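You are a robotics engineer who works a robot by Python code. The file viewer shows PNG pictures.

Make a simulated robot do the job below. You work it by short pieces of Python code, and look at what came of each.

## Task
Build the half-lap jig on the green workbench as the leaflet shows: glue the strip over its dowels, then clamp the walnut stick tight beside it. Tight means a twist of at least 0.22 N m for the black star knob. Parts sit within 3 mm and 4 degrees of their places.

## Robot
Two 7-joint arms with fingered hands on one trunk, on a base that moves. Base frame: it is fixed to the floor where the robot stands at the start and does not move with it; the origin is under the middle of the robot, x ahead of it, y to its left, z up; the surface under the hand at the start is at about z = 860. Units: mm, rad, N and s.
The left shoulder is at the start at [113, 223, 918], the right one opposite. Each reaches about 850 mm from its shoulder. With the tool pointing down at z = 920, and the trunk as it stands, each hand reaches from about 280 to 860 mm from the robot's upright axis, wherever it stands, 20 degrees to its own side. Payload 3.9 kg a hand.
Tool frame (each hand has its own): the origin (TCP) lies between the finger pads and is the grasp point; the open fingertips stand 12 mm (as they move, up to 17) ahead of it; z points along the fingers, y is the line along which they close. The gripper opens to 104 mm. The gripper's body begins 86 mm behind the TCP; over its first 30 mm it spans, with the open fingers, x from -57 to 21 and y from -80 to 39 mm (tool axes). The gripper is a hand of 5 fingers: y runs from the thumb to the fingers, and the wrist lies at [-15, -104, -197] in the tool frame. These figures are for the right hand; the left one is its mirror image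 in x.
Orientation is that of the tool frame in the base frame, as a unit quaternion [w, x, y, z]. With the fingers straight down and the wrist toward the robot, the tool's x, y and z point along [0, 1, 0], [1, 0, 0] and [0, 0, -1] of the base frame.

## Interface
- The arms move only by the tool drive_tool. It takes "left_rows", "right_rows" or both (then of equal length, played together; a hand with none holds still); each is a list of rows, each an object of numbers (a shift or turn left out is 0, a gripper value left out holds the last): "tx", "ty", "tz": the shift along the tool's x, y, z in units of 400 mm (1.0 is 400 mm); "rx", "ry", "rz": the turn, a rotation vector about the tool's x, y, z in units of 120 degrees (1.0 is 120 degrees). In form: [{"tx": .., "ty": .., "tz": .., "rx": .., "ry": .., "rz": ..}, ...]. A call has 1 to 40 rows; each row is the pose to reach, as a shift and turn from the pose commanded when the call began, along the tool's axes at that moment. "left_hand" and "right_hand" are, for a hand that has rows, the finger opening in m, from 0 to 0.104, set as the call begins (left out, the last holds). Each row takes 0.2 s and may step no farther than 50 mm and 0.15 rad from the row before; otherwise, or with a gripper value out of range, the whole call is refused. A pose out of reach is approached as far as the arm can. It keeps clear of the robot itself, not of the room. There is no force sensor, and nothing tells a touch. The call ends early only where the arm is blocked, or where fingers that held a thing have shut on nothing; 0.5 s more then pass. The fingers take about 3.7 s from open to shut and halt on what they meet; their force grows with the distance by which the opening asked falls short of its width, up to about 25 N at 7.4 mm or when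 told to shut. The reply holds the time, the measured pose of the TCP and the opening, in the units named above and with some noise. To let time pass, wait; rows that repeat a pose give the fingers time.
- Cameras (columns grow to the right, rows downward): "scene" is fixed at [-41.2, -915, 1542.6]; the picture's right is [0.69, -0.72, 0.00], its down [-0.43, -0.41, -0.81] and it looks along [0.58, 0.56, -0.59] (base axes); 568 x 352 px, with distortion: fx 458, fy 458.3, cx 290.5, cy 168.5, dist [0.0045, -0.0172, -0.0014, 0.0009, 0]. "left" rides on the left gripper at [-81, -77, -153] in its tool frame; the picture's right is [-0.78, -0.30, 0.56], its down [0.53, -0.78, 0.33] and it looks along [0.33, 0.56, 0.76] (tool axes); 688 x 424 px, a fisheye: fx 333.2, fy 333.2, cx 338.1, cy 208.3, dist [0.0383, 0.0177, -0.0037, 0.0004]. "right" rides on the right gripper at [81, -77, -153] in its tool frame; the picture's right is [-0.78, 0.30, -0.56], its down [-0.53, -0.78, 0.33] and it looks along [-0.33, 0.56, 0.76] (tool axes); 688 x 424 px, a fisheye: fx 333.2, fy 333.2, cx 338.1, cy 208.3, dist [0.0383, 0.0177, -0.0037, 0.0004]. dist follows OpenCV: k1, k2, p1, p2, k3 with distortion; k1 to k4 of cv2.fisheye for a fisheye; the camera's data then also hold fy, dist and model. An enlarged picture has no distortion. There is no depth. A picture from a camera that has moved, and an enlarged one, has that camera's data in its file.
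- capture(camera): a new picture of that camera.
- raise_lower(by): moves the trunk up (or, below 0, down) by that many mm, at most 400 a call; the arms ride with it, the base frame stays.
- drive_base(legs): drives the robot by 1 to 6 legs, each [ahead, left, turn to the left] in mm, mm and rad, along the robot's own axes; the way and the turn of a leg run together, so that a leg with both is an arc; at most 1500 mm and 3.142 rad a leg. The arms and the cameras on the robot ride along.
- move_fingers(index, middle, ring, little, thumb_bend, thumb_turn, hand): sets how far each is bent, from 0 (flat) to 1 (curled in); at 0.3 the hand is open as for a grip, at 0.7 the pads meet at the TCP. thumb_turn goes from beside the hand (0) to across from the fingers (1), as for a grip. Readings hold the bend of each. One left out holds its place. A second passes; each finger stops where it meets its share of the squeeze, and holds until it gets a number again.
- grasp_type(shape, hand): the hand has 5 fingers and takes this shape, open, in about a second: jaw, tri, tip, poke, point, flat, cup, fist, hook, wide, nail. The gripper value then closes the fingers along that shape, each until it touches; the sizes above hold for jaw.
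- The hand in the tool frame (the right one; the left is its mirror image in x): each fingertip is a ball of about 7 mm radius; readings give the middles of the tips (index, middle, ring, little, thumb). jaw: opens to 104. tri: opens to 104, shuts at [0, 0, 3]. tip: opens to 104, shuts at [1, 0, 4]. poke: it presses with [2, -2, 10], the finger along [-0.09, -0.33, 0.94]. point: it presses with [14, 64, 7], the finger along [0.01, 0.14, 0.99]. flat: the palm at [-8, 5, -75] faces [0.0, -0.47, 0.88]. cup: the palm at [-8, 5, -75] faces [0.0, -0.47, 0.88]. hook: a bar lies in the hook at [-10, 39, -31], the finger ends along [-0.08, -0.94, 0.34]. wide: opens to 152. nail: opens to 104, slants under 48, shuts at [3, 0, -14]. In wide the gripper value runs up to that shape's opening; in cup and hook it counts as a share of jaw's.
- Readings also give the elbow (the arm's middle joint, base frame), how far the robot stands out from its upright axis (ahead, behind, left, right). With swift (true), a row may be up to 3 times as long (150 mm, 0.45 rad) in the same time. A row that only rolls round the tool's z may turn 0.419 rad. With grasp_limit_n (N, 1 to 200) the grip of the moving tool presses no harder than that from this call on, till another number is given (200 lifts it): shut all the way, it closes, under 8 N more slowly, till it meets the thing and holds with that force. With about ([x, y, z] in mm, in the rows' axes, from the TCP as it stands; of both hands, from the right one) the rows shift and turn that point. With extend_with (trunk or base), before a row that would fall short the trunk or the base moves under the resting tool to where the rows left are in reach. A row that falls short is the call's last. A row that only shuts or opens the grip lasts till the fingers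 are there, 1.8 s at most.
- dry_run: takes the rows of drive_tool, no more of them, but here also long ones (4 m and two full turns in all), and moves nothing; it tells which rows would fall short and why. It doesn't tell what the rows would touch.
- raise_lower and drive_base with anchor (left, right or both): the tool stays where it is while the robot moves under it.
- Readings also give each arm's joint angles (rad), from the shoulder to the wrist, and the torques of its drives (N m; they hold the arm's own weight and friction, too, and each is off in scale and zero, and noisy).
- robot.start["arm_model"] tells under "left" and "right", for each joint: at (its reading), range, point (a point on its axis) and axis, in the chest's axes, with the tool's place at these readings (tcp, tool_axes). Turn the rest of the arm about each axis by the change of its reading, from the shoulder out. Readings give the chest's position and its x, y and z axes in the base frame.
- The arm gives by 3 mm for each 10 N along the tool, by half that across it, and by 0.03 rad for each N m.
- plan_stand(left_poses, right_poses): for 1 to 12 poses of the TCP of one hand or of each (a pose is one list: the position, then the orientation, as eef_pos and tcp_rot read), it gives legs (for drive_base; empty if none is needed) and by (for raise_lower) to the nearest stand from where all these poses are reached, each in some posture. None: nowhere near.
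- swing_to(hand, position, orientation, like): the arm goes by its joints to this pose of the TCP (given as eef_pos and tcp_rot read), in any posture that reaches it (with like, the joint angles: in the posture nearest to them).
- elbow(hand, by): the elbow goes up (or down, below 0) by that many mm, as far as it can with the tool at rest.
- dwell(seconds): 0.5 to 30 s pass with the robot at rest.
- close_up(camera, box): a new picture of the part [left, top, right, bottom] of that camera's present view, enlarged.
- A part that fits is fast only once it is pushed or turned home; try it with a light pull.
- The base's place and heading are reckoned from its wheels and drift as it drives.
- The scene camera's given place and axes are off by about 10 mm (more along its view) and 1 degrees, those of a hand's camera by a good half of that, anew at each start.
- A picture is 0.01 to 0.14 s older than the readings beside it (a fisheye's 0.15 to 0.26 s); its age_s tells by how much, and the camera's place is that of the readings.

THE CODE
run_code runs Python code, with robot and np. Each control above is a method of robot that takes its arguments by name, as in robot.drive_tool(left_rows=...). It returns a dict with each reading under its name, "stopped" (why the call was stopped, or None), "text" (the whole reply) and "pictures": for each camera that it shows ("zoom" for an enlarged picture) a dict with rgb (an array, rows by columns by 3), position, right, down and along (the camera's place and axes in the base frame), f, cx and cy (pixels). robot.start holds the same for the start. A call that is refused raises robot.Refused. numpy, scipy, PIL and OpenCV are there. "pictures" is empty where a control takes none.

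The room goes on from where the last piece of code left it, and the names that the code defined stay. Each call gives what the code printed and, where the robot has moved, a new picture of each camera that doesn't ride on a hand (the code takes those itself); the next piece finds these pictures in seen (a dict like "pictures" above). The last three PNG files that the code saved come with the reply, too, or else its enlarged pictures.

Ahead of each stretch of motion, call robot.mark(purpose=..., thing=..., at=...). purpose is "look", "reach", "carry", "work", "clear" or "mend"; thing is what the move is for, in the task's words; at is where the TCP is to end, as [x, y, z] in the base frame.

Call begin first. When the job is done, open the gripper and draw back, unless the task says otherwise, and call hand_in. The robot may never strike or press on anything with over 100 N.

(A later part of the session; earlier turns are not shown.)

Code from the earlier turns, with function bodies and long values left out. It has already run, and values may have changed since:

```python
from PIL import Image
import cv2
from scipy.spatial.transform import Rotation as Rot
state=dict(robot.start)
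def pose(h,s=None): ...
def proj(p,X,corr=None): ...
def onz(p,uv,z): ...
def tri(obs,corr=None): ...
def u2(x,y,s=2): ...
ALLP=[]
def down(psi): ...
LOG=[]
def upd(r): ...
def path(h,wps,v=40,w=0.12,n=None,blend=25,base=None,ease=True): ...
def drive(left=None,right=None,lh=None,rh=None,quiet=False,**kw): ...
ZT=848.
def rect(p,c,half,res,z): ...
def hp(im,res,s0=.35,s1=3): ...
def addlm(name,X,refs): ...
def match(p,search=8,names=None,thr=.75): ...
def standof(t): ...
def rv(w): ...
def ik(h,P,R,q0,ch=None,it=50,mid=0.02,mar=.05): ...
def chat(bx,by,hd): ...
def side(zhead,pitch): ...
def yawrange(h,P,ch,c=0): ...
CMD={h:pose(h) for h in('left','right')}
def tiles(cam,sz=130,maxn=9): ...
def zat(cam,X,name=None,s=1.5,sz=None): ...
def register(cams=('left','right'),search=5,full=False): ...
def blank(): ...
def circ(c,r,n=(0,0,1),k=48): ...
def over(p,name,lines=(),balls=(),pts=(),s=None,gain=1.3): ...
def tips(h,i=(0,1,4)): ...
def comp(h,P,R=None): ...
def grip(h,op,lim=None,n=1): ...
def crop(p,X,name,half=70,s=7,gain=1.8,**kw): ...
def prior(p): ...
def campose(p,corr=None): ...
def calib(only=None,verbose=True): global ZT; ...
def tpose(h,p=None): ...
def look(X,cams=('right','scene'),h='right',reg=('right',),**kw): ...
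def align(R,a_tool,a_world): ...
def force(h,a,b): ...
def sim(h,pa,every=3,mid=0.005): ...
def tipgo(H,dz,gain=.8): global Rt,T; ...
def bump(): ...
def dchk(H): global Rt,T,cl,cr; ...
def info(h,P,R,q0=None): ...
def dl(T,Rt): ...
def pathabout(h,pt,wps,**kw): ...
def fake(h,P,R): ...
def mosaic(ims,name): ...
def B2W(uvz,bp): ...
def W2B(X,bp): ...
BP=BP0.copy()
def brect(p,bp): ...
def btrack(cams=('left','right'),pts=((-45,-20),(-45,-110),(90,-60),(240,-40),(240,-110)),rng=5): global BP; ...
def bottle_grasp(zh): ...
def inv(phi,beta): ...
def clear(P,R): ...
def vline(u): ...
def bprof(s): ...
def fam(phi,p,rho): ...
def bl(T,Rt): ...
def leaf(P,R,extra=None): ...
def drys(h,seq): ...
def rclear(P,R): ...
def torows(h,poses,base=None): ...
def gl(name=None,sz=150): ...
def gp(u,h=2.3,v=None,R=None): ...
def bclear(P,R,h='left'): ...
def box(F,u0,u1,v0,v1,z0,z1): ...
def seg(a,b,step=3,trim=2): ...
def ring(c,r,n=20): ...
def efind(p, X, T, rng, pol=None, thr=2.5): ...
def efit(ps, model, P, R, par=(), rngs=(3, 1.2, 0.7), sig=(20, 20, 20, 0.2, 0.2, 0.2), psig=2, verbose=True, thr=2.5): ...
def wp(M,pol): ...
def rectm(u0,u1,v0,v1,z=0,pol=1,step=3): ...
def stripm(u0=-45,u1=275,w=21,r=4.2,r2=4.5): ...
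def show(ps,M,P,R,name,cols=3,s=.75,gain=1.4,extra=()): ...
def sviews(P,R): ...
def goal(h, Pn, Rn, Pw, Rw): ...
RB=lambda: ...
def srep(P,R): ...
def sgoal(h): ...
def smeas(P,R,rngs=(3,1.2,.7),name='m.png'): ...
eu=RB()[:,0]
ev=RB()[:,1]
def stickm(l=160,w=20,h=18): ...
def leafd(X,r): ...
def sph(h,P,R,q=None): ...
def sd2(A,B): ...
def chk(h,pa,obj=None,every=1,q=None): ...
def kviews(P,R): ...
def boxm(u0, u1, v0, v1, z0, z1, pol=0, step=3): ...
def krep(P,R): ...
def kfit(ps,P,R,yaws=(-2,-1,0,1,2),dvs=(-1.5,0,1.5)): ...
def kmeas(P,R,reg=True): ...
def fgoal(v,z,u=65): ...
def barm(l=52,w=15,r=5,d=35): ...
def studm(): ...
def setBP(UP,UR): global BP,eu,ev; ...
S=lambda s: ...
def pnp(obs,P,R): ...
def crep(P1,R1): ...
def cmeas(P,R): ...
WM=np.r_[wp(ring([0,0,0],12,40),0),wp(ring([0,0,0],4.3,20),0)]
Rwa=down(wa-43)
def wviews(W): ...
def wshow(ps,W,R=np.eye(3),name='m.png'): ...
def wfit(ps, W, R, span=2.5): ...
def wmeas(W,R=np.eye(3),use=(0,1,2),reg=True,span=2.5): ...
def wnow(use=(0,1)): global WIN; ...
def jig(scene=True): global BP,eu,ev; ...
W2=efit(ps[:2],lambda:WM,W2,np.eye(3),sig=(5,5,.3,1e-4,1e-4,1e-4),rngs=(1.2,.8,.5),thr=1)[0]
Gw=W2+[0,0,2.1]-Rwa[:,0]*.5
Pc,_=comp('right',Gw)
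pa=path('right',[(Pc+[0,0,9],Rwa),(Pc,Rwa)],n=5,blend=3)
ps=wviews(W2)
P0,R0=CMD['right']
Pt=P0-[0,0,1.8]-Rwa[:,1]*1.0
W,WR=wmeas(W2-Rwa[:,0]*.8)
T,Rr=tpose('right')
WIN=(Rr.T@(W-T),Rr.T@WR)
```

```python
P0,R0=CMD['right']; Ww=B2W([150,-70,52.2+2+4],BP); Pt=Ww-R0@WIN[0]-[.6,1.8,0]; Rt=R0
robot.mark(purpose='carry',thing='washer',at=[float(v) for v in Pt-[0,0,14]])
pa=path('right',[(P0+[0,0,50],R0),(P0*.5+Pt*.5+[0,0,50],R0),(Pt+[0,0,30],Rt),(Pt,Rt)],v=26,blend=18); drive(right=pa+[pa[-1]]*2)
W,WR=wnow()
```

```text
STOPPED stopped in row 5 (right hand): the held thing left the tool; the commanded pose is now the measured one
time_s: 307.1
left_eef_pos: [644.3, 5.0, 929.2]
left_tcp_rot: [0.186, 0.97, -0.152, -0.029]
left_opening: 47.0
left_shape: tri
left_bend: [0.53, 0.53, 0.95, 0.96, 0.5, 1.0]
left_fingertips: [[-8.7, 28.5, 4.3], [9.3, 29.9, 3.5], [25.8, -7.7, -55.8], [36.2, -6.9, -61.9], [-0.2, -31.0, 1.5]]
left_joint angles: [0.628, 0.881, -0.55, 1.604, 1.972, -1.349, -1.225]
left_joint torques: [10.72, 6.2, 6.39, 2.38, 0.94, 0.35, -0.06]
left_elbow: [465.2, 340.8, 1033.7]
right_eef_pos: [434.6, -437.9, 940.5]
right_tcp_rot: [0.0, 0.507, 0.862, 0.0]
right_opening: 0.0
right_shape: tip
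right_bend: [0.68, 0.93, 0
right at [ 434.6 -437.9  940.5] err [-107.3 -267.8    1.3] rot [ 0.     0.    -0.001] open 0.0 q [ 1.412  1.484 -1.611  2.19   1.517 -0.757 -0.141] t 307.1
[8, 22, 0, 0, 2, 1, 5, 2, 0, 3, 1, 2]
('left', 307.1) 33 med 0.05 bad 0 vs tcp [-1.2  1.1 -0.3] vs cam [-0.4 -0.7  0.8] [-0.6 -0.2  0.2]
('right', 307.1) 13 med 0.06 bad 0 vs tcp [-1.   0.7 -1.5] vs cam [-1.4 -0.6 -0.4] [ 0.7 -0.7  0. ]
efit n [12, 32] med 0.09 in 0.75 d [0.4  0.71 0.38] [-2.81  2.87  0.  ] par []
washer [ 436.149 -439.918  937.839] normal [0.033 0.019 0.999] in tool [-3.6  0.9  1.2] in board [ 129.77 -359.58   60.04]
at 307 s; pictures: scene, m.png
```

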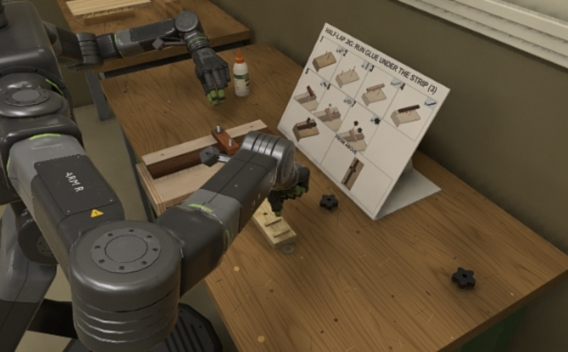

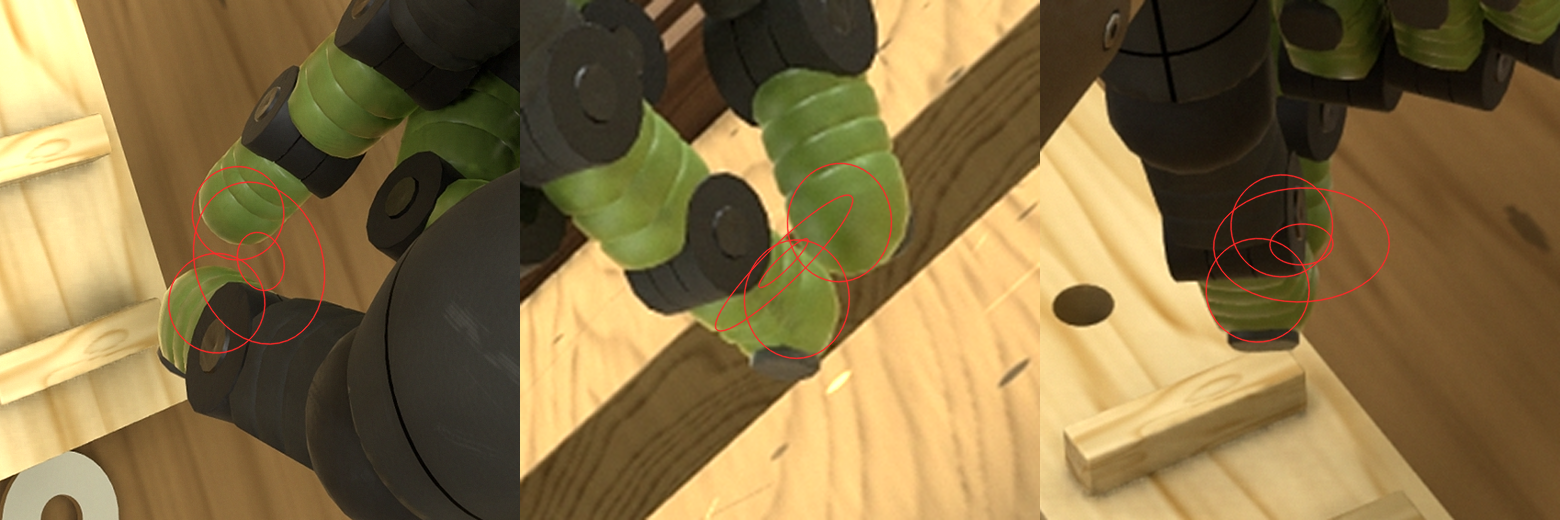

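```python
CMD['right']=pose('right'); print(state['time_s'])
zs=zat('scene',[425,-480,862],sz=70); zr=zat('right',[425,-480,862],sz=150)
A=over(zs,None,s=1.6,gain=1.8); Bm=over(zr,None,s=1,gain=1.8); Image.fromarray(np.hstack([np.pad(A,((0,Bm.shape[0]-A.shape[0]),(0,0),(0,0))),Bm])).save('m.png'); print(A.shape)
```

```text
307.1
(562, 909, 3)
at 307 s; pictures: m.png
```

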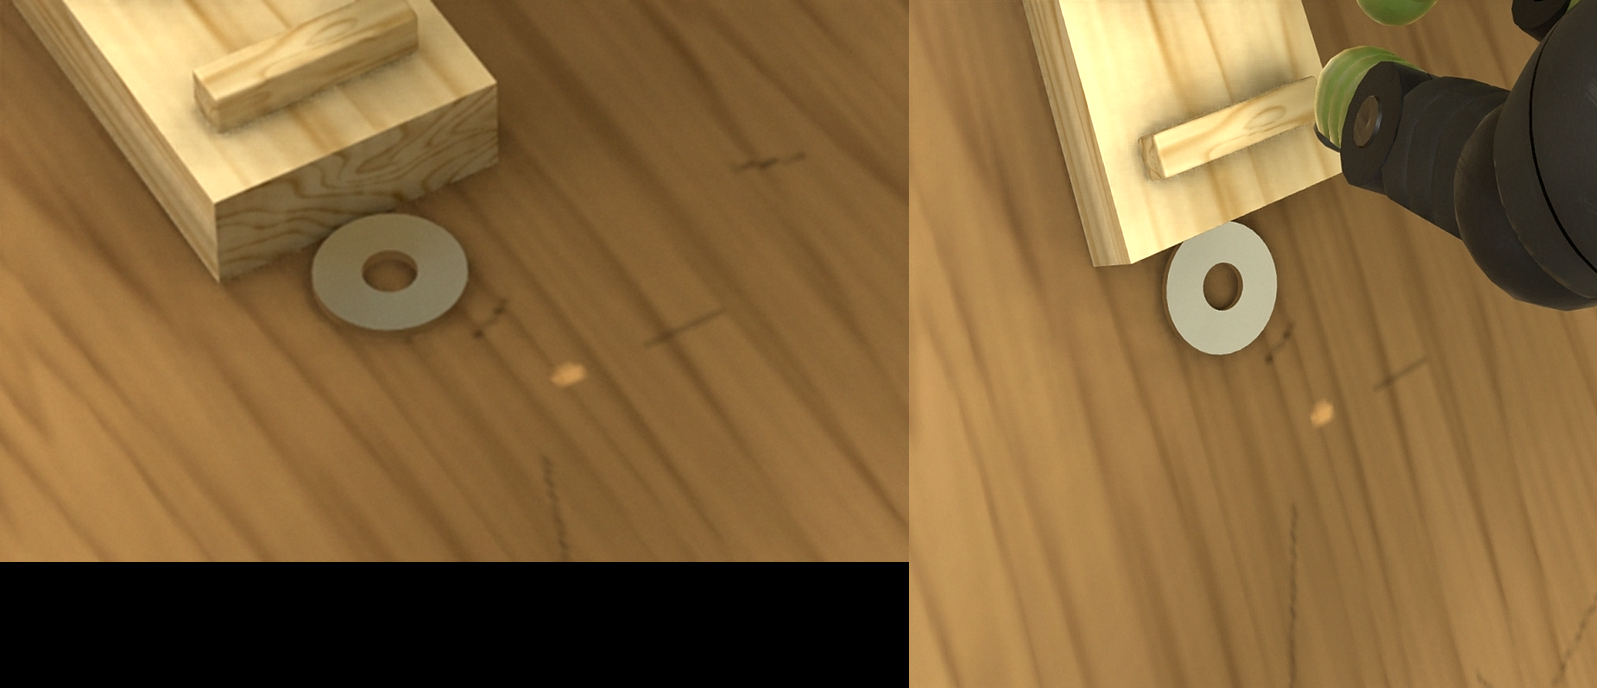

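```python
WF,e=tri([(zs,u2(390,271,1.6)),(zr,u2(1222-909,286,1))]); WF,WFR,_=efit([zs,zr],lambda:WM,WF,np.eye(3),sig=(5,5,5,.3,.3,1e-4),rngs=(.8,.6,.5),thr=1); print(WF,WFR[:,2])
c=[onz(zs,u2(*uv,1.6),ZT+18) for uv in((214,203),(497,82))]; d=c[1]-c[0]; print(c,np.degrees(np.arctan2(d[1],d[0])),np.cross(d/np.linalg.norm(d),WF-c[0])[2],ZT)
for l in LOG:
    if l.get('right_shape')=='nail': print(l['time_s'],l['right_opening'],l['right_eef_pos'],l['cmd']['right'][0].round(1),l['right_fingertips'][0],l['right_fingertips'][4],l['right_fingertips'][1],l['right_bend'])
NP=[p for p in ALLP if any(abs(p['t']-l['time_s'])<.01 and l.get('right_shape')=='nail' for l in LOG)]
print([(i,p['cam'],p['t']) for i,p in enumerate(NP) if 0<proj(p,p['poses']['right'][0]+[0,0,10]).min() and proj(p,p['poses']['right'][0]+[0,0,10]).max()<p['rgb'].shape[0]])
```

```text
efit n [60, 55] med 0.04 in 0.99 d [-0.03 -0.    0.16] [-0.17 -0.1   0.  ] par []
[ 419.442 -470.701  862.081] [-0.002  0.003  1.   ]
[array([ 401.365, -451.464,  878.048]), array([ 448.876, -466.893,  878.048])] -17.99165461184921 -12.713669032516755 860.0481765900722
67.2 97.4 [422.2, -61.1, 946.3] [421.6 -62.9 946.2] [0.4, 58.0, 1.8] [-0.2, -59.3, 2.2] [-8.3, -3.7, -48.2] [0.31, 0.93, 0.95, 0.96, 0.3, 0.98]
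68.1 98.9 [422.2, -61.6, 946.7] [421.6 -62.9 946.2] [0.4, 58.0, 1.8] [-0.2, -59.3, 2.2] [-8.3, -3.7, -48.2] [0.3, 0.93, 0.95, 0.96, 0.33, 0.98]
71.1 17.5 [444.9, -77.7, 897.1] [443.6 -76.9 897.8] [3.2, 15.4, -13.3] [2.8, -17.1, -14.6] [-8.7, -3.8, -46.6] [0.72, 0.93, 0.95, 0.96, 0.5, 1.0]
73.0 18.2 [443.7, -74.5, 871.7] [444.6 -76.4 870.8] [2.1, 15.8, -13.1] [3.0, -17.3, -16.3] [-8.7, -3.8, -46.6] [0.73, 0.93, 0.95, 0.96, 0.5, 1.0]
74.5 3.4 [443.9, -74.7, 871.4] [444.6 -76.4 870.8] [3.4, 5.8, -13.6] [2.7, -11.6, -16.4] [-8.3, -4.5, -50.8] [0.76, 0.96, 0.97, 0.98, 0.5, 1.0]
75.5 2.9 [445.8, -74.6, 882.4] [444.6 -76.4 882.8] [3.4, 5.8, -13.6] [2.7, -11.6, -16.4] [-8.1, -2.8, -53.8] [0.76, 0.98, 0.99, 1.0, 0.5, 1.0]
80.9 2.9 [431.9, -50.6, 902.4] [431.9 -51.4 902.3] [3.4, 5.8, -13.6] [2.7, -11.6, -16.4] [-8.1, -2.8, -53.8] [0.76, 0.98, 0.99, 1.0, 0.5, 1.0]
81.8 2.9 [430.2, -51.1, 895.3] [431.3 -52.4 895.2] [3.4, 5.8, -13.6] [2.7, -11.6, -16.4] [-8.1, -2.8, -53.8] [0.76, 0.98, 0.99, 1.0, 0.5, 1.0]
83.3 2.9 [432.6, -51.2, 891.0] [432.1 -52.9 889.9] [4.1, 6.3, -14.2] [1.7, -11.4, -15.9] [-8.1, -2.8, -53.8] [0.75, 0.98, 0.99, 1.0, 0.5, 1.0]
84.4 1.8 [431.9, -51.3, 889.1] [431.4 -53.1 889.1] [3.8, 5.1, -13.5] [3.4, -12.3, -14.8] [-8.0, -3.1, -56.5] [0.75, 0.99, 1.0, 1.0, 0.5, 1.0]
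85.9 23.1 [432.0, -51.1, 889.0] [431.4 -53.1 889.1] [1.7, 19.0, -13.6] [2.9, -18.3, -14.9] [-8.4, -4.1, -47.7] [0.72, 0.93, 0.96, 0.96, 0.5, 1.0]
91.0 23.1 [427.9, -58.7, 925.6] [428.  -56.9 926.6] [1.7, 19.0, -13.6] [2.0, -19.2, -15.0] [-8.4, -4.1, -47.7] [0.72, 0.93, 0.95, 0.96, 0.5, 1.0]
[(14, 'right', 67.2), (33, 'right', 71.1), (34, 'left', 71.1), (35, 'left', 71.1), (44, 'left', 73.0), (53, 'right', 73.0), (54, 'left', 73.0), (55, 'right', 74.5), (73, 'right', 75.5), (74, 'left', 75.5), (83, 'left', 80.9), (88, 'right', 80.9), (89, 'left', 80.9), (90, 'scene', 80.9), (100, 'left', 81.8), (101, 'left', 81.8), (102, 'scene', 81.8), (111, 'left', 83.3), (112, 'left', 83.3), (113, 'scene', 83.3), (122, 'left', 85.9), (123, 'left', 85.9), (124, 'scene', 85.9)]
at 307 s; pictures: none, as the robot has not moved
```

```python
ims=[]
for i in(33,34,54,88,89,123):
    p=NP[i]; T,R=tpose('right',p); X=T+R@[3,0,-18]; C=campose(p)[0]; half=int(min(48*p['f']/np.linalg.norm(X-C),p['rgb'].shape[0]//2))
    L=[np.array([T+R@[3,-30,z],T+R@[3,30,z]]) for z in(-6.3,)]
    ims.append(cv2.resize(crop(p,X,None,half=half,s=260/half,gain=1.8,lines=L)['im'],(520,520)))
Image.fromarray(np.vstack([np.hstack(ims[:3]),np.hstack(ims[3:])])).save('m.png')
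```

```text
at 307 s; pictures: m.png
```

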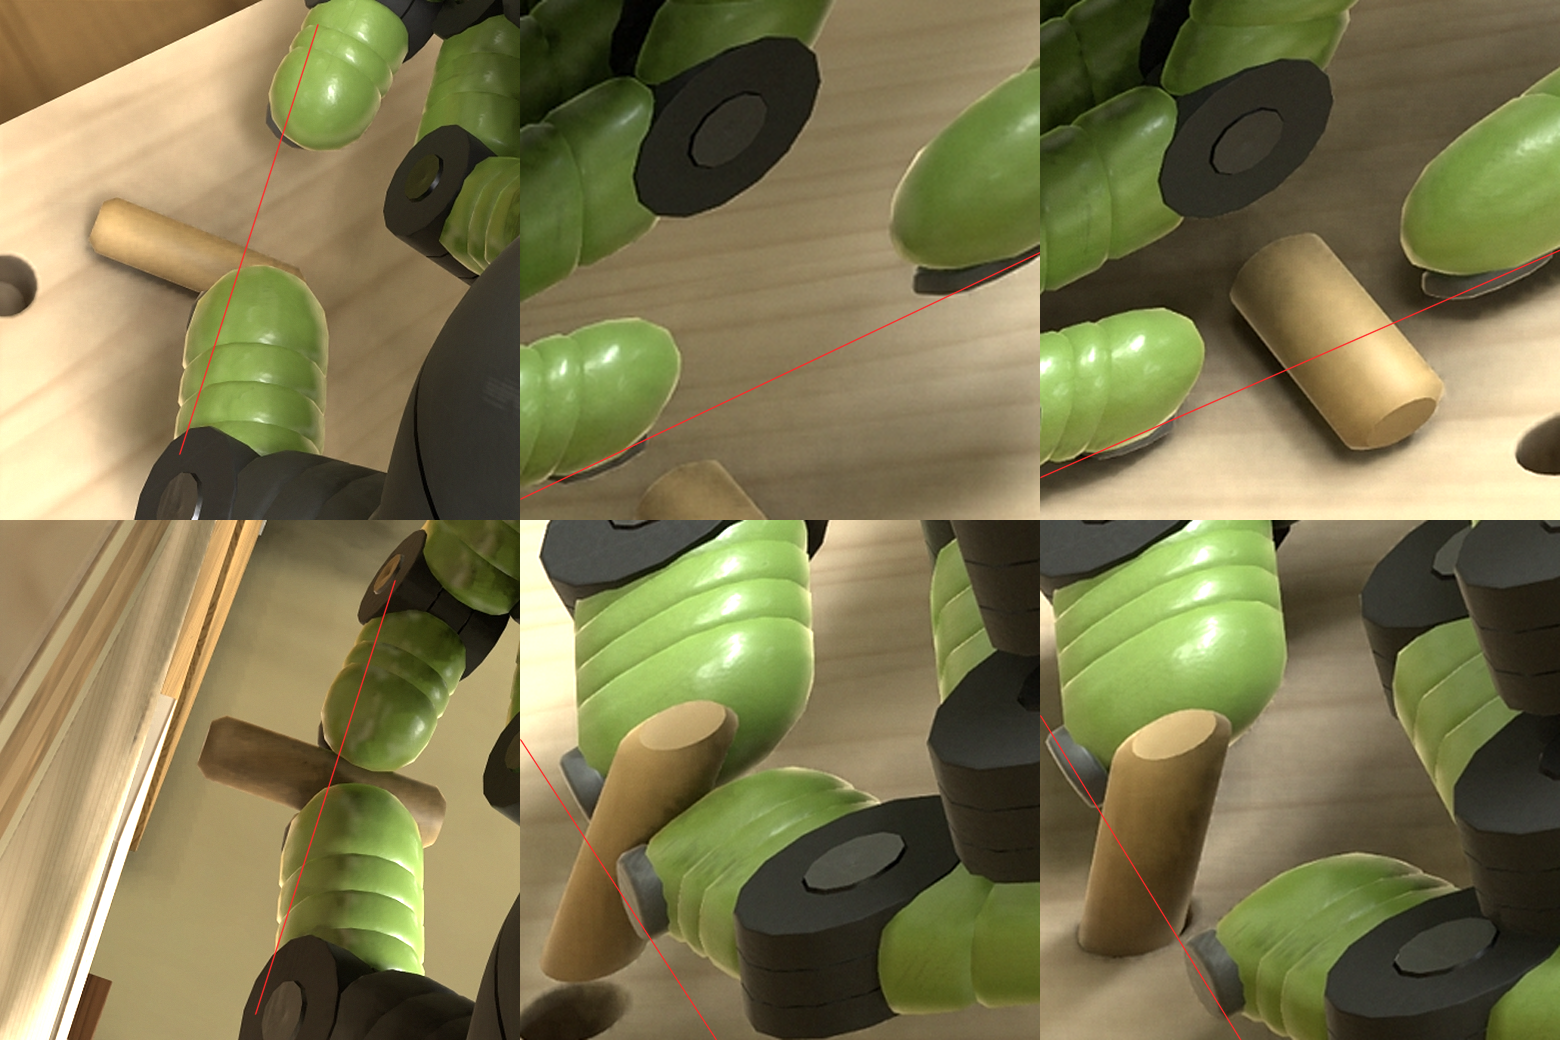

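```python
Rn=down(-18); Gn=np.array([WF[0],WF[1],ZT-6.3])-Rn[:,0]*2.6
robot.mark(purpose='mend',thing='washer',at=[float(v) for v in Gn])
r=robot.grasp_type(shape='nail',hand='right'); upd(r)
pa=path('right',[(Gn+[0,0,55],Rn)],n=14); chk('right',pa+[(Gn,Rn)],every=7)
drive(right=pa,rh=34); print(state['right_fingertips'])
if state['right_fingertips'][4][2]<-8:
    Pc,_=comp('right',Gn+[0,0,22]); pa=path('right',[(Pc,Rn)],n=4); drive(right=pa+[pa[-1]])
register(); ps=wviews(WF+[0,0,12]); wshow(ps,WF); T,Rr=tpose('right'); print(Rn.T@(T-Gn),Rot.from_matrix(Rr@Rn.T).as_rotvec(),[(Rn.T@(c-WF)).round(1) for c,r in tips('right',(0,4))])
```

```text
0 [ 434. -438.  940.] q [ 1.4   1.48 -1.6   2.18  1.52 -0.76 -0.14] e 0.0 elb 1191 | bot 558 arm 690 leaf 161 other 397 stud 239
7 [ 425. -459.  922.] q [ 1.29  1.53 -1.58  2.3   0.96 -0.79  0.66] e 0.0 elb 1190 | bot 589 arm 685 leaf 162 other 434 stud 273
14 [ 419. -473.  854.] q [ 1.09  1.43 -1.63  2.27  0.48 -0.89  1.27] e 0.0 elb 1169 | bot 584 arm 661 leaf 144 other 402 stud 253
right at [ 417.2 -474.   908.5] err [-1.4 -0.8 -0.2] rot [ 0.003 -0.     0.   ] open 34.1 q [ 1.272  1.508 -1.634  2.361  0.675 -0.97   1.154] t 311.4
[[1.5, 23.9, -13.9], [-9.0, -4.4, -47.7], [-24.4, -7.3, -55.7], [-35.5, -8.0, -61.3], [2.4, -25.5, -14.6]]
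right at [ 419.2 -472.7  873.6] err [ 0.1 -0.2 -2.5] rot [ 0.003 -0.     0.   ] open 34.1 q [ 1.194  1.463 -1.674  2.314  0.541 -0.923  1.237] t 312.6
[7, 20, 0, 0, 2, 1, 4, 3, 3, 2, 5, 2, 0, 2, 1]
('left', 312.6) 30 med 0.05 bad 0 vs tcp [-1.1  1.2 -0.5] vs cam [-0.4 -0.6  0.6] [-0.6 -0.2  0.2]
('right', 312.6) 22 med 0.09 bad 0 vs tcp [-0.3  1.4  2.2] vs cam [-1.8 -0.4  2.2] [ 1.7 -0.6 -0.8]
[  1.881  -0.373 -22.062] [ 0.004 -0.002 -0.001] [array([  0.7,  23.5, -27.7]), array([  1.6, -25.9, -28.3])]
at 313 s; pictures: scene, m.png
```

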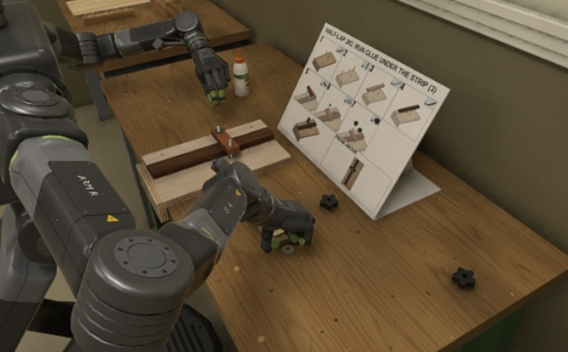

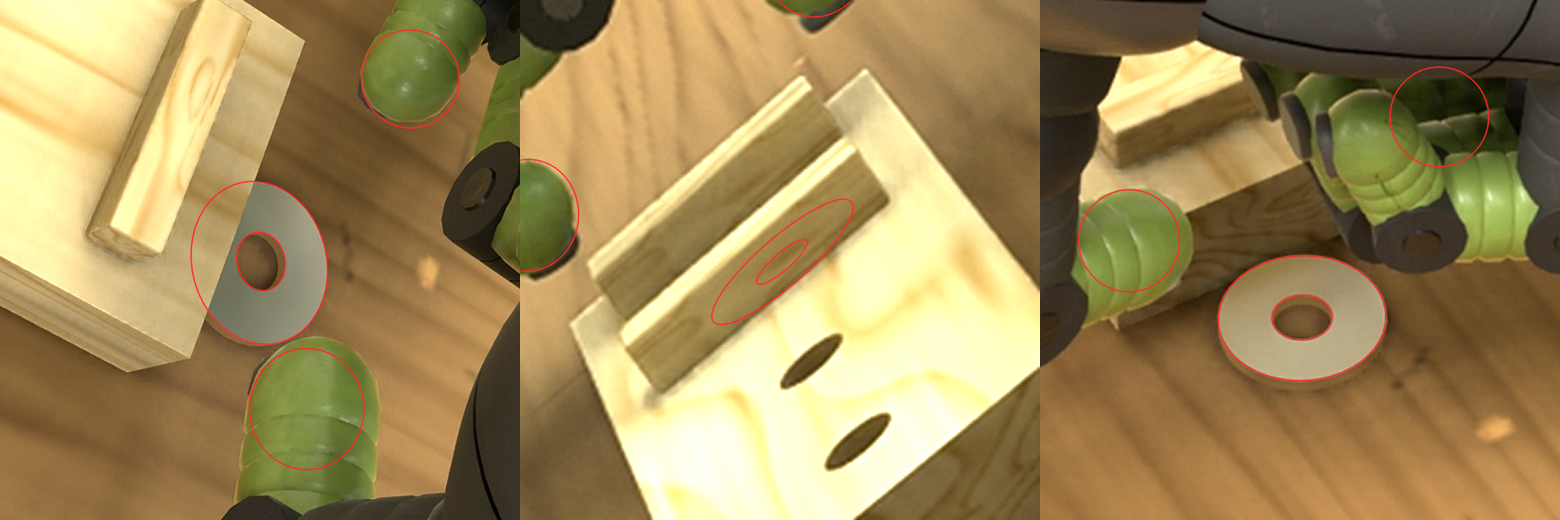

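```python
P0,R0=CMD['right']; Pt=P0-Rn[:,0]*1.6+Rn[:,1]*.8
drive(right=[(Pt-[0,0,d],Rn) for d in(1.5,5,10,15,19,21.5,23,23.5,23.5)]); print(force('right',LOG[-2],LOG[-1]))
register(); ps=wviews(WF+[0,0,5]); wshow(ps,WF); T,Rr=tpose('right'); print(Rn.T@(T-Gn),Rot.from_matrix(Rr@Rn.T).as_rotvec(),[(Rn.T@(c-WF)).round(1) for c,r in tips('right',(0,4))])
```

```text
right at [ 418.9 -474.4  852.1] err [-0.5 -0.1 -0.5] rot [ 0.001 -0.002  0.   ] open 34.9 q [ 1.145  1.436 -1.693  2.272  0.464 -0.885  1.286] t 314.9
(array([-0.4,  0.6, -0.6]), array([-0.28, -0.29, -0.45,  0.25,  0.27, -0.15, -0.11]))
[7, 18, 0, 0, 2, 1, 5, 5, 1, 2, 1, 1, 0, 0, 0]
('left', 314.9) 28 med 0.04 bad 0 vs tcp [-1.   1.1 -0.4] vs cam [-0.3 -0.8  0.6] [ 0.5  0.6 -0.1]
('right', 314.9) 15 med 0.06 bad 0 vs tcp [0.5 0.7 0.6] vs cam [-1.8  0.   0.3] [ 0.6 -0.7 -0.5]
[-0.256  0.876  1.003] [ 0.003 -0.003 -0.001] [array([-1.4, 24.7, -4.6]), array([ -0.5, -24.7,  -5.2])]
at 315 s; pictures: scene, m.png
```

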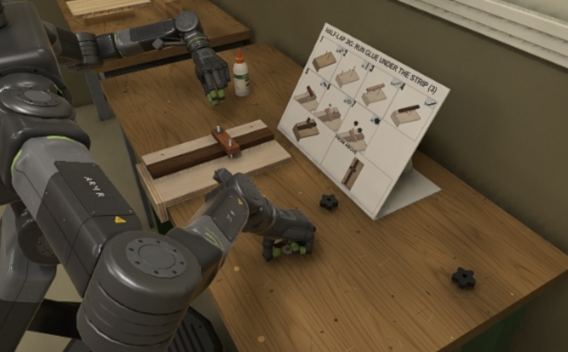

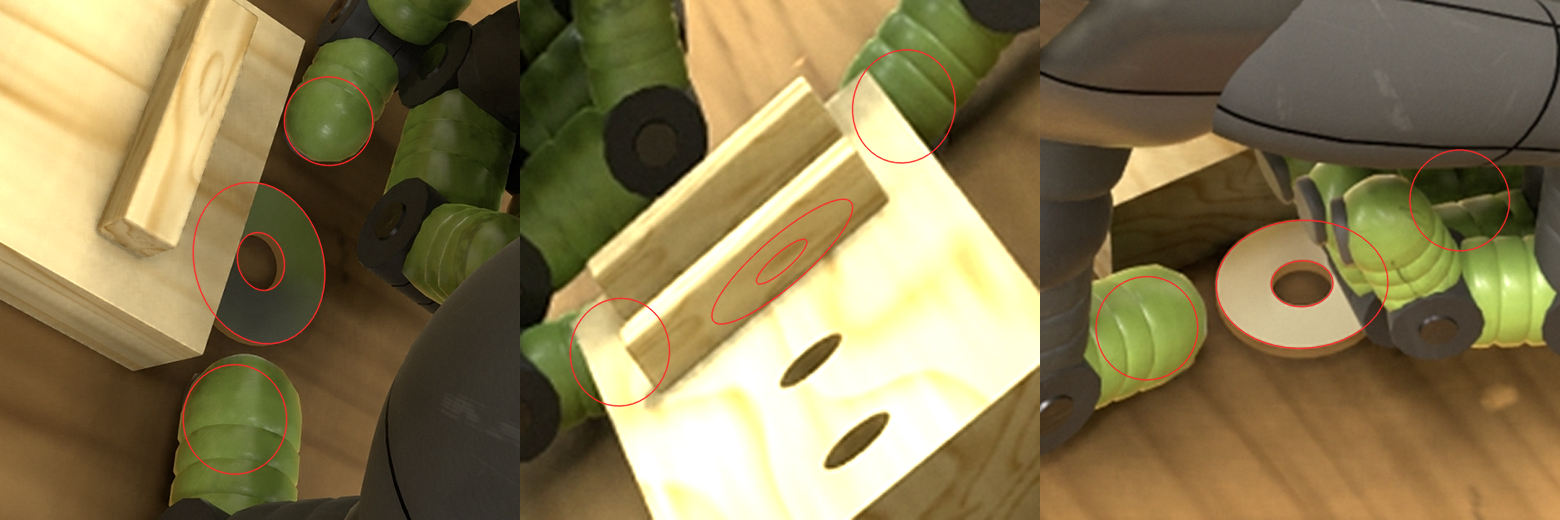

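```python
P0,R0=CMD['right']; drive(right=[(P0-[0,0,1.5]+Rn[:,0]*.4,Rn)]*2); print(force('right',LOG[-2],LOG[-1]),state['right_fingertips'])
register(); T,Rr=tpose('right'); print(Rn.T@(T-Gn),[(Rn.T@(c-WF)).round(1) for c,r in tips('right',(0,4))]); z=zat('scene',WF-Rn[:,1]*10,sz=60); over(z,'m.png',s=2.4,gain=2.2);
```

```text
right at [ 419.7 -473.8  852.8] err [0.2 0.1 1.7] rot [ 0.001 -0.004 -0.001] open 34.9 q [ 1.143  1.435 -1.693  2.274  0.457 -0.887  1.292] t 315.4
(array([-2.4,  1. ,  1.4]), array([-0.33,  0.26, -0.56,  0.75,  0.29,  0.22,  0.08])) [[1.5, 23.9, -13.9], [-9.0, -4.4, -47.7], [-24.4, -7.3, -55.7], [-35.5, -8.0, -61.3], [2.4, -25.5, -14.6]]
[7, 18, 0, 0, 2, 1, 5, 5, 1, 2, 1, 1, 0, 0, 0]
('left', 315.4) 28 med 0.04 bad 0 vs tcp [-1.   1.1 -0.4] vs cam [-0.3 -0.7  0.6] [ 0.5  0.5 -0. ]
('right', 315.4) 15 med 0.05 bad 1 vs tcp [-0.3  1.  -0.5] vs cam [-2.7  0.3  0.4] [ 1.  0. -1.]
[0.613 0.643 1.458] [array([-0.6, 24.5, -4.2]), array([  0.4, -24.9,  -4.7])]
at 315 s; pictures: scene, m.png
```

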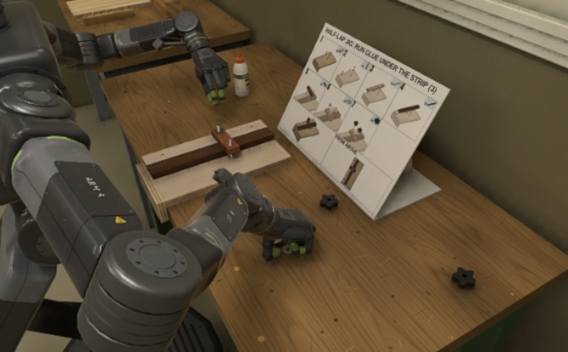

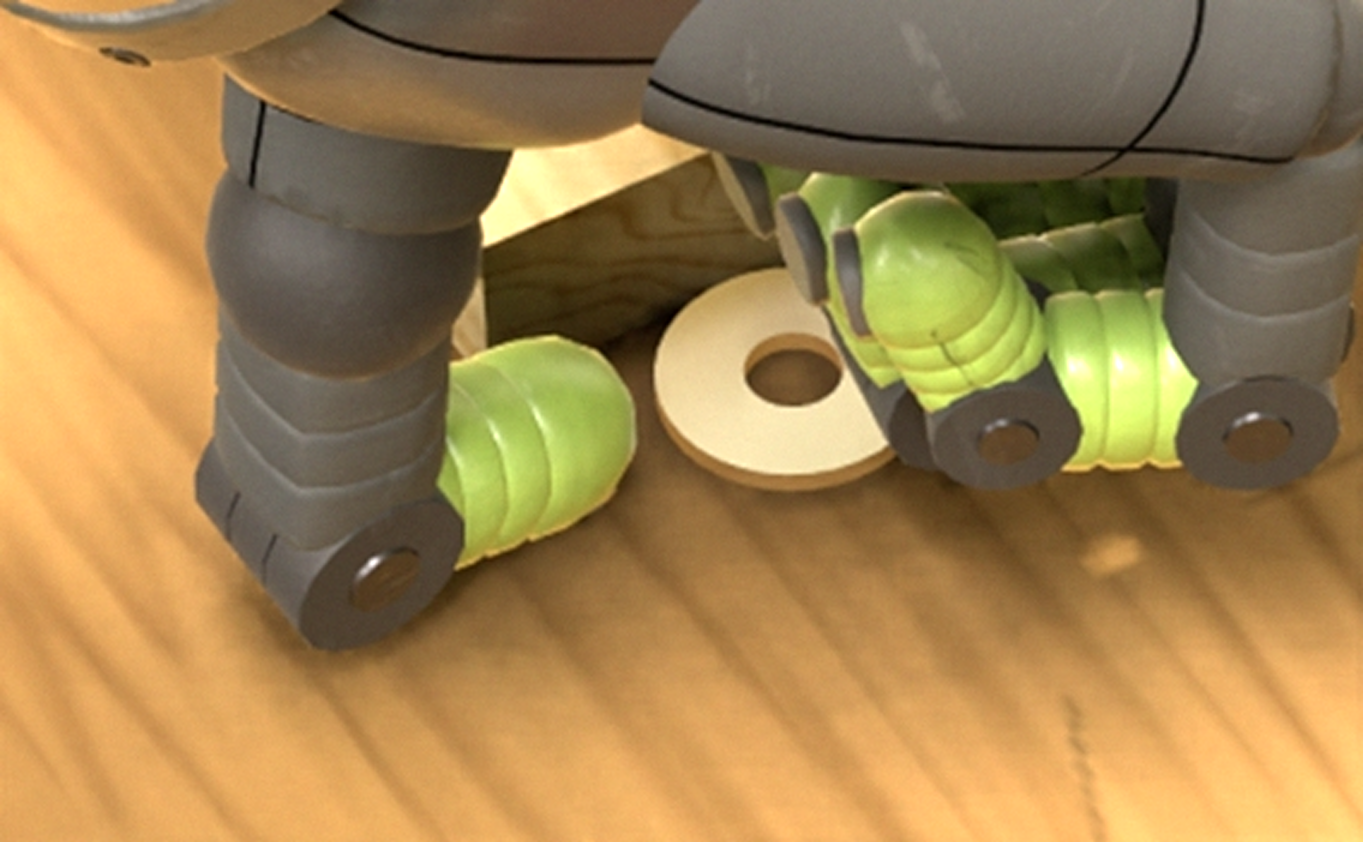

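```python
grip('right',0,5)
register(); ps=[zat('right',WF,sz=130),zat('scene',WF,sz=60)]
A=over(ps[1],None,s=1.6,gain=2); Bm=over(ps[0],None,s=1,gain=2); Image.fromarray(np.hstack([np.pad(A,((0,Bm.shape[0]-A.shape[0]),(0,0),(0,0))),Bm])).save('m2.png')
W,WR=wmeas(WF,use=(0,2),reg=False)
```

```text
right at [ 420.8 -473.6  853.4] err [1.3 0.3 2.3] rot [ 0.005 -0.004  0.   ] open 17.0 q [ 1.143  1.435 -1.693  2.276  0.461 -0.888  1.29 ] t 317.1
[[3.6, 15.4, -14.2], [-9.8, -2.3, -53.0], [-25.3, -6.7, -60.5], [-35.5, -7.4, -66.0], [1.6, -17.8, -15.6]]
[7, 18, 0, 0, 2, 1, 5, 5, 2, 1, 2, 1, 2, 0, 0]
('left', 317.1) 28 med 0.04 bad 0 vs tcp [-1.1  0.8 -0.4] vs cam [-0.4 -0.9  0.7] [ 0.5  0.4 -0.1]
('right', 317.1) 18 med 0.06 bad 0 vs tcp [-1.7  2.1 -0.9] vs cam [-1.6  0.5 -0.4] [ 0.5 -0.3 -0.5]
efit n [32, 43] med 0.04 in 0.95 d [-0.28  0.22 -0.01] [ 0.04  0.13 -0.  ] par []
washer [ 419.058 -470.577  862.069] normal [ 0.002 -0.001  1.   ] in tool [ 0.9 -0.3 -9.6] in board [ 122.77 -393.98  -15.73]
at 317 s; pictures: scene, m2.png, m.png
```

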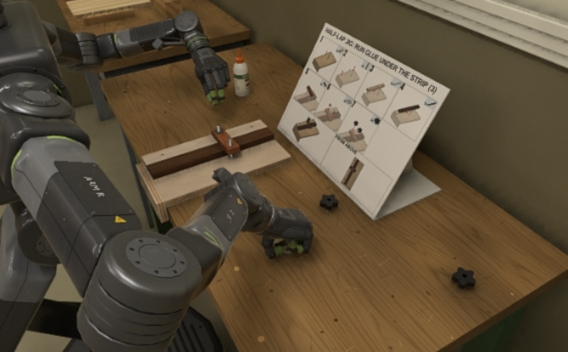

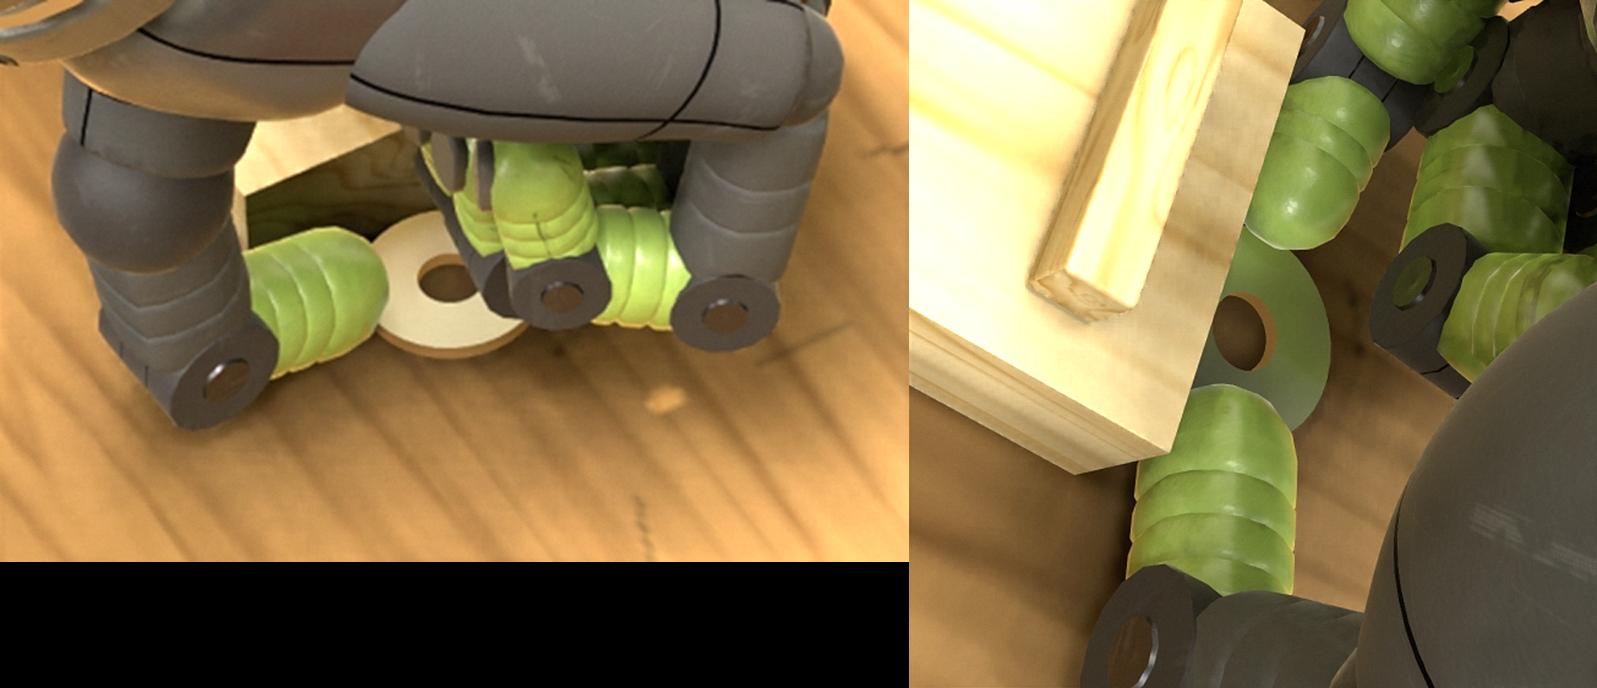

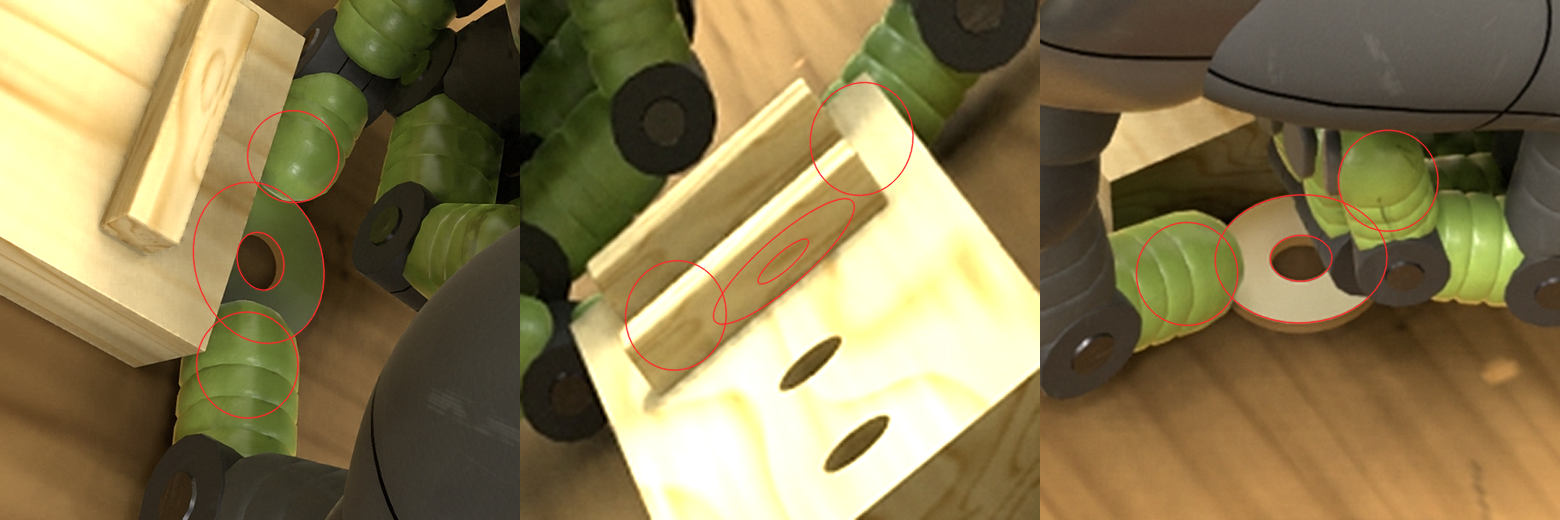

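```python
T,Rr=tpose('right'); WIN=(Rr.T@(W-T),Rr.T@WR); P0,R0=CMD['right']
drive(right=[(P0+[0,0,4],Rn),(P0+[0,0,10]-Rn[:,0]*1,Rn),(P0+[0,0,12]-Rn[:,0]*2,Rn)]); print(state['right_fingertips'])
W,WR=wnow((0,2))
```

```text
right at [ 419.1 -476.9  861.8] err [ 0.2 -1.1 -1.3] rot [ 0.004 -0.002  0.   ] open 16.8 q [ 1.159  1.456 -1.677  2.286  0.501 -0.892  1.255] t 318.2
[[3.6, 15.4, -14.2], [-9.1, -2.3, -56.8], [-25.7, -4.4, -63.7], [-37.5, -6.2, -69.8], [2.3, -18.2, -13.8]]
[7, 19, 0, 0, 2, 1, 4, 5, 2, 0, 2, 1, 2, 1, 0]
('left', 318.2) 29 med 0.04 bad 0 vs tcp [-1.1  1.2 -0.5] vs cam [-0.3 -0.6  0.6] [ 0.4  0.6 -0. ]
('right', 318.2) 17 med 0.08 bad 0 vs tcp [-0.7  1.8 -0.3] vs cam [-0.8  1.5  1. ] [ 0.3  0.7 -0.3]
efit n [48, 45] med 0.06 in 0.88 d [-0.07  0.1   0.05] [-0.67  0.45  0.  ] par []
washer [ 418.213 -474.168  870.337] normal [0.012 0.012 1.   ] in tool [ 0.9 -0.4 -8.8] in board [ 123.05 -397.66   -7.46]
at 318 s; pictures: scene, m.png
```

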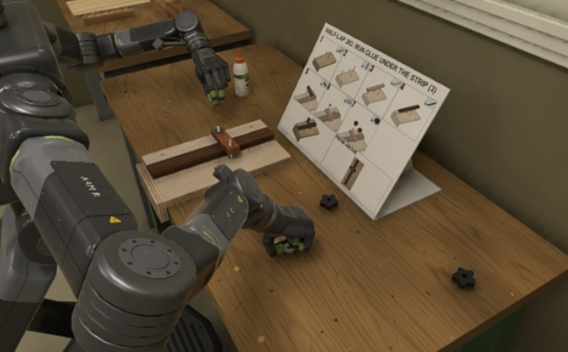

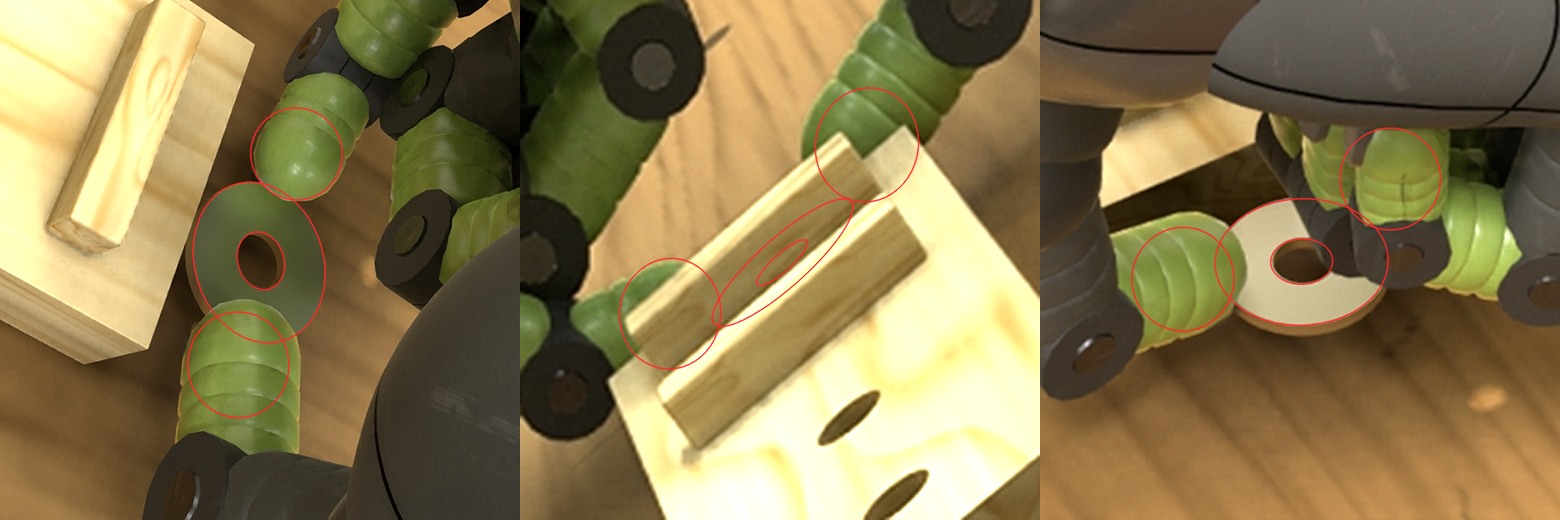

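```python
P0,R0=CMD['right']; Rt=down(5); Ww=B2W([150,-70,52.2+2+4],BP); Pt=Ww-Rt@WIN[0]-[.3,1.5,0]
robot.mark(purpose='carry',thing='washer',at=[float(v) for v in Pt-[0,0,16]])
pa=[(P0+[0,0,d],R0) for d in(4,11,19,27)]; pa+=path('right',[(P0+[0,0,70],R0),(P0*.5+Pt*.5+[15,0,55],down(0)),(Pt+[0,0,25],Rt),(Pt,Rt)],v=22,blend=20,base=(P0+[0,0,33],R0)); print(len(pa),drys('right',pa))
r=drive(right=pa+[pa[-1]]*2)
if r['stopped']: CMD['right']=pose('right')
W,WR=wnow()
```

```text
27 every row is in reach
right at [ 543.2 -172.   927.3] err [-0.1  0.4  0.1] rot [ 0.003  0.003 -0.001] open 16.8 q [ 1.377  0.463 -1.623  2.154  0.698 -1.393  1.365] t 324.7
[3, 19, 0, 1, 2, 1, 4, 4, 0, 0]
('left', 324.7) 26 med 0.04 bad 1 vs tcp [-0.1  1.1 -0.3] vs cam [-0.3  0.5  0.4] [ 0.3  0.6 -0. ]
('right', 324.7) 8 med 0.08 bad 0 vs tcp [ 0.9  0.9 -0.3] vs cam [ 0.2  0.2 -0.2] [-0.6  1.3 -1.3]
efit n [47, 51] med 0.04 in 0.91 d [-0.48 -0.2   0.03] [-0.39 -0.68 -0.  ] par []
washer [ 543.989 -170.718  935.021] normal [-0.005  0.018  1.   ] in tool [ 0.4 -0.1 -8.1] in board [151.06 -70.37  57.22]
at 325 s; pictures: scene, m.png
```

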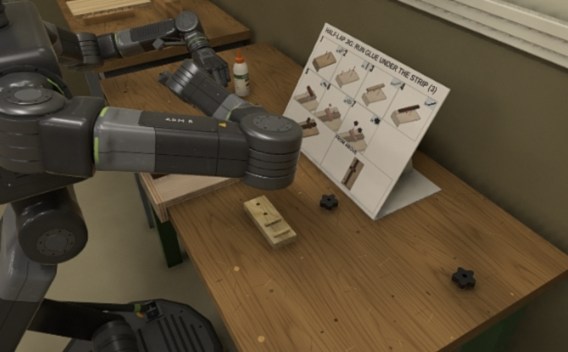

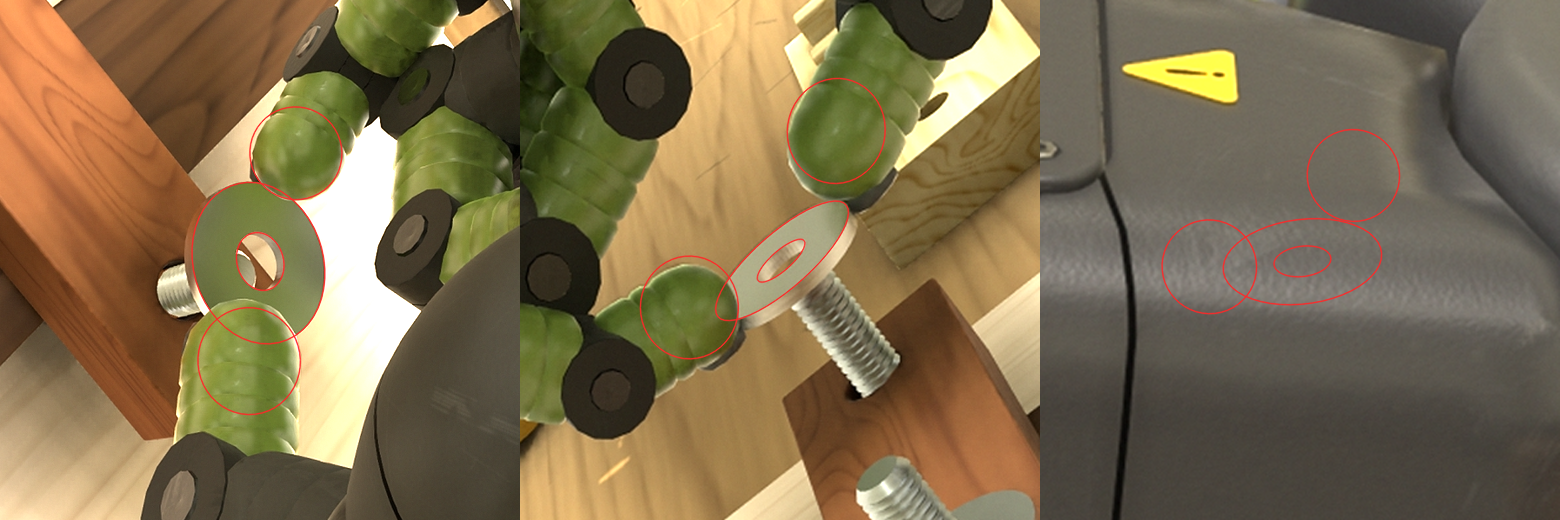

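```python
jig(); d=W2B(W,BP)-[150,-70,0]; print(d)
P0,R0=CMD['right']; Pt=P0-(eu*d[0]+ev*d[1])*.8; drive(right=[(Pt-[0,0,k],R0) for k in(.7,1.7,2.4,2.4)])
W,WR=wnow(); d=W2B(W,BP)-[150,-70,0]
if np.hypot(*d[:2])<.8:
    P0,R0=CMD['right']; Pt=P0-(eu*d[0]+ev*d[1])*.7; r=drive(right=[(Pt-[0,0,k],R0) for k in(.3,1,2.2,3.6,5,6,6)])
    if r['stopped']: CMD['right']=pose('right')
    W,WR=wnow()
```

```text
efit n [104, 88, 67, 8, 97, 84] med 0.07 in 0.85 d [-0.21 -0.37 -0.26] [-0.05  0.02 -0.04] par []
[ 1.315  0.107 57.221]
right at [ 541.5 -172.2  925.1] err [-0.8 -0.1  0.3] rot [ 0.003  0.003 -0.001] open 16.8 q [ 1.374  0.464 -1.627  2.154  0.691 -1.393  1.367] t 325.6
[2, 19, 0, 1, 2, 1, 5, 4, 0, 0]
('left', 325.6) 25 med 0.05 bad 1 vs tcp [ 0.   1.1 -0.3] vs cam [-0.4  0.6  0.4] [ 0.3  0.7 -0.1]
('right', 325.6) 9 med 0.04 bad 0 vs tcp [ 0.4  0.9 -0.5] vs cam [-1.3 -0.1  1.2] [-0.1  2.1 -1. ]
efit n [46, 52] med 0.05 in 0.92 d [-0.31 -0.45 -0.46] [-0.1  -0.09 -0.  ] par []
washer [ 541.534 -170.785  932.97 ] normal [-0.005  0.019  1.   ] in tool [ 0.5 -0.3 -8.4] in board [149.   -70.7   55.17]
at 326 s; pictures: scene, m.png
```

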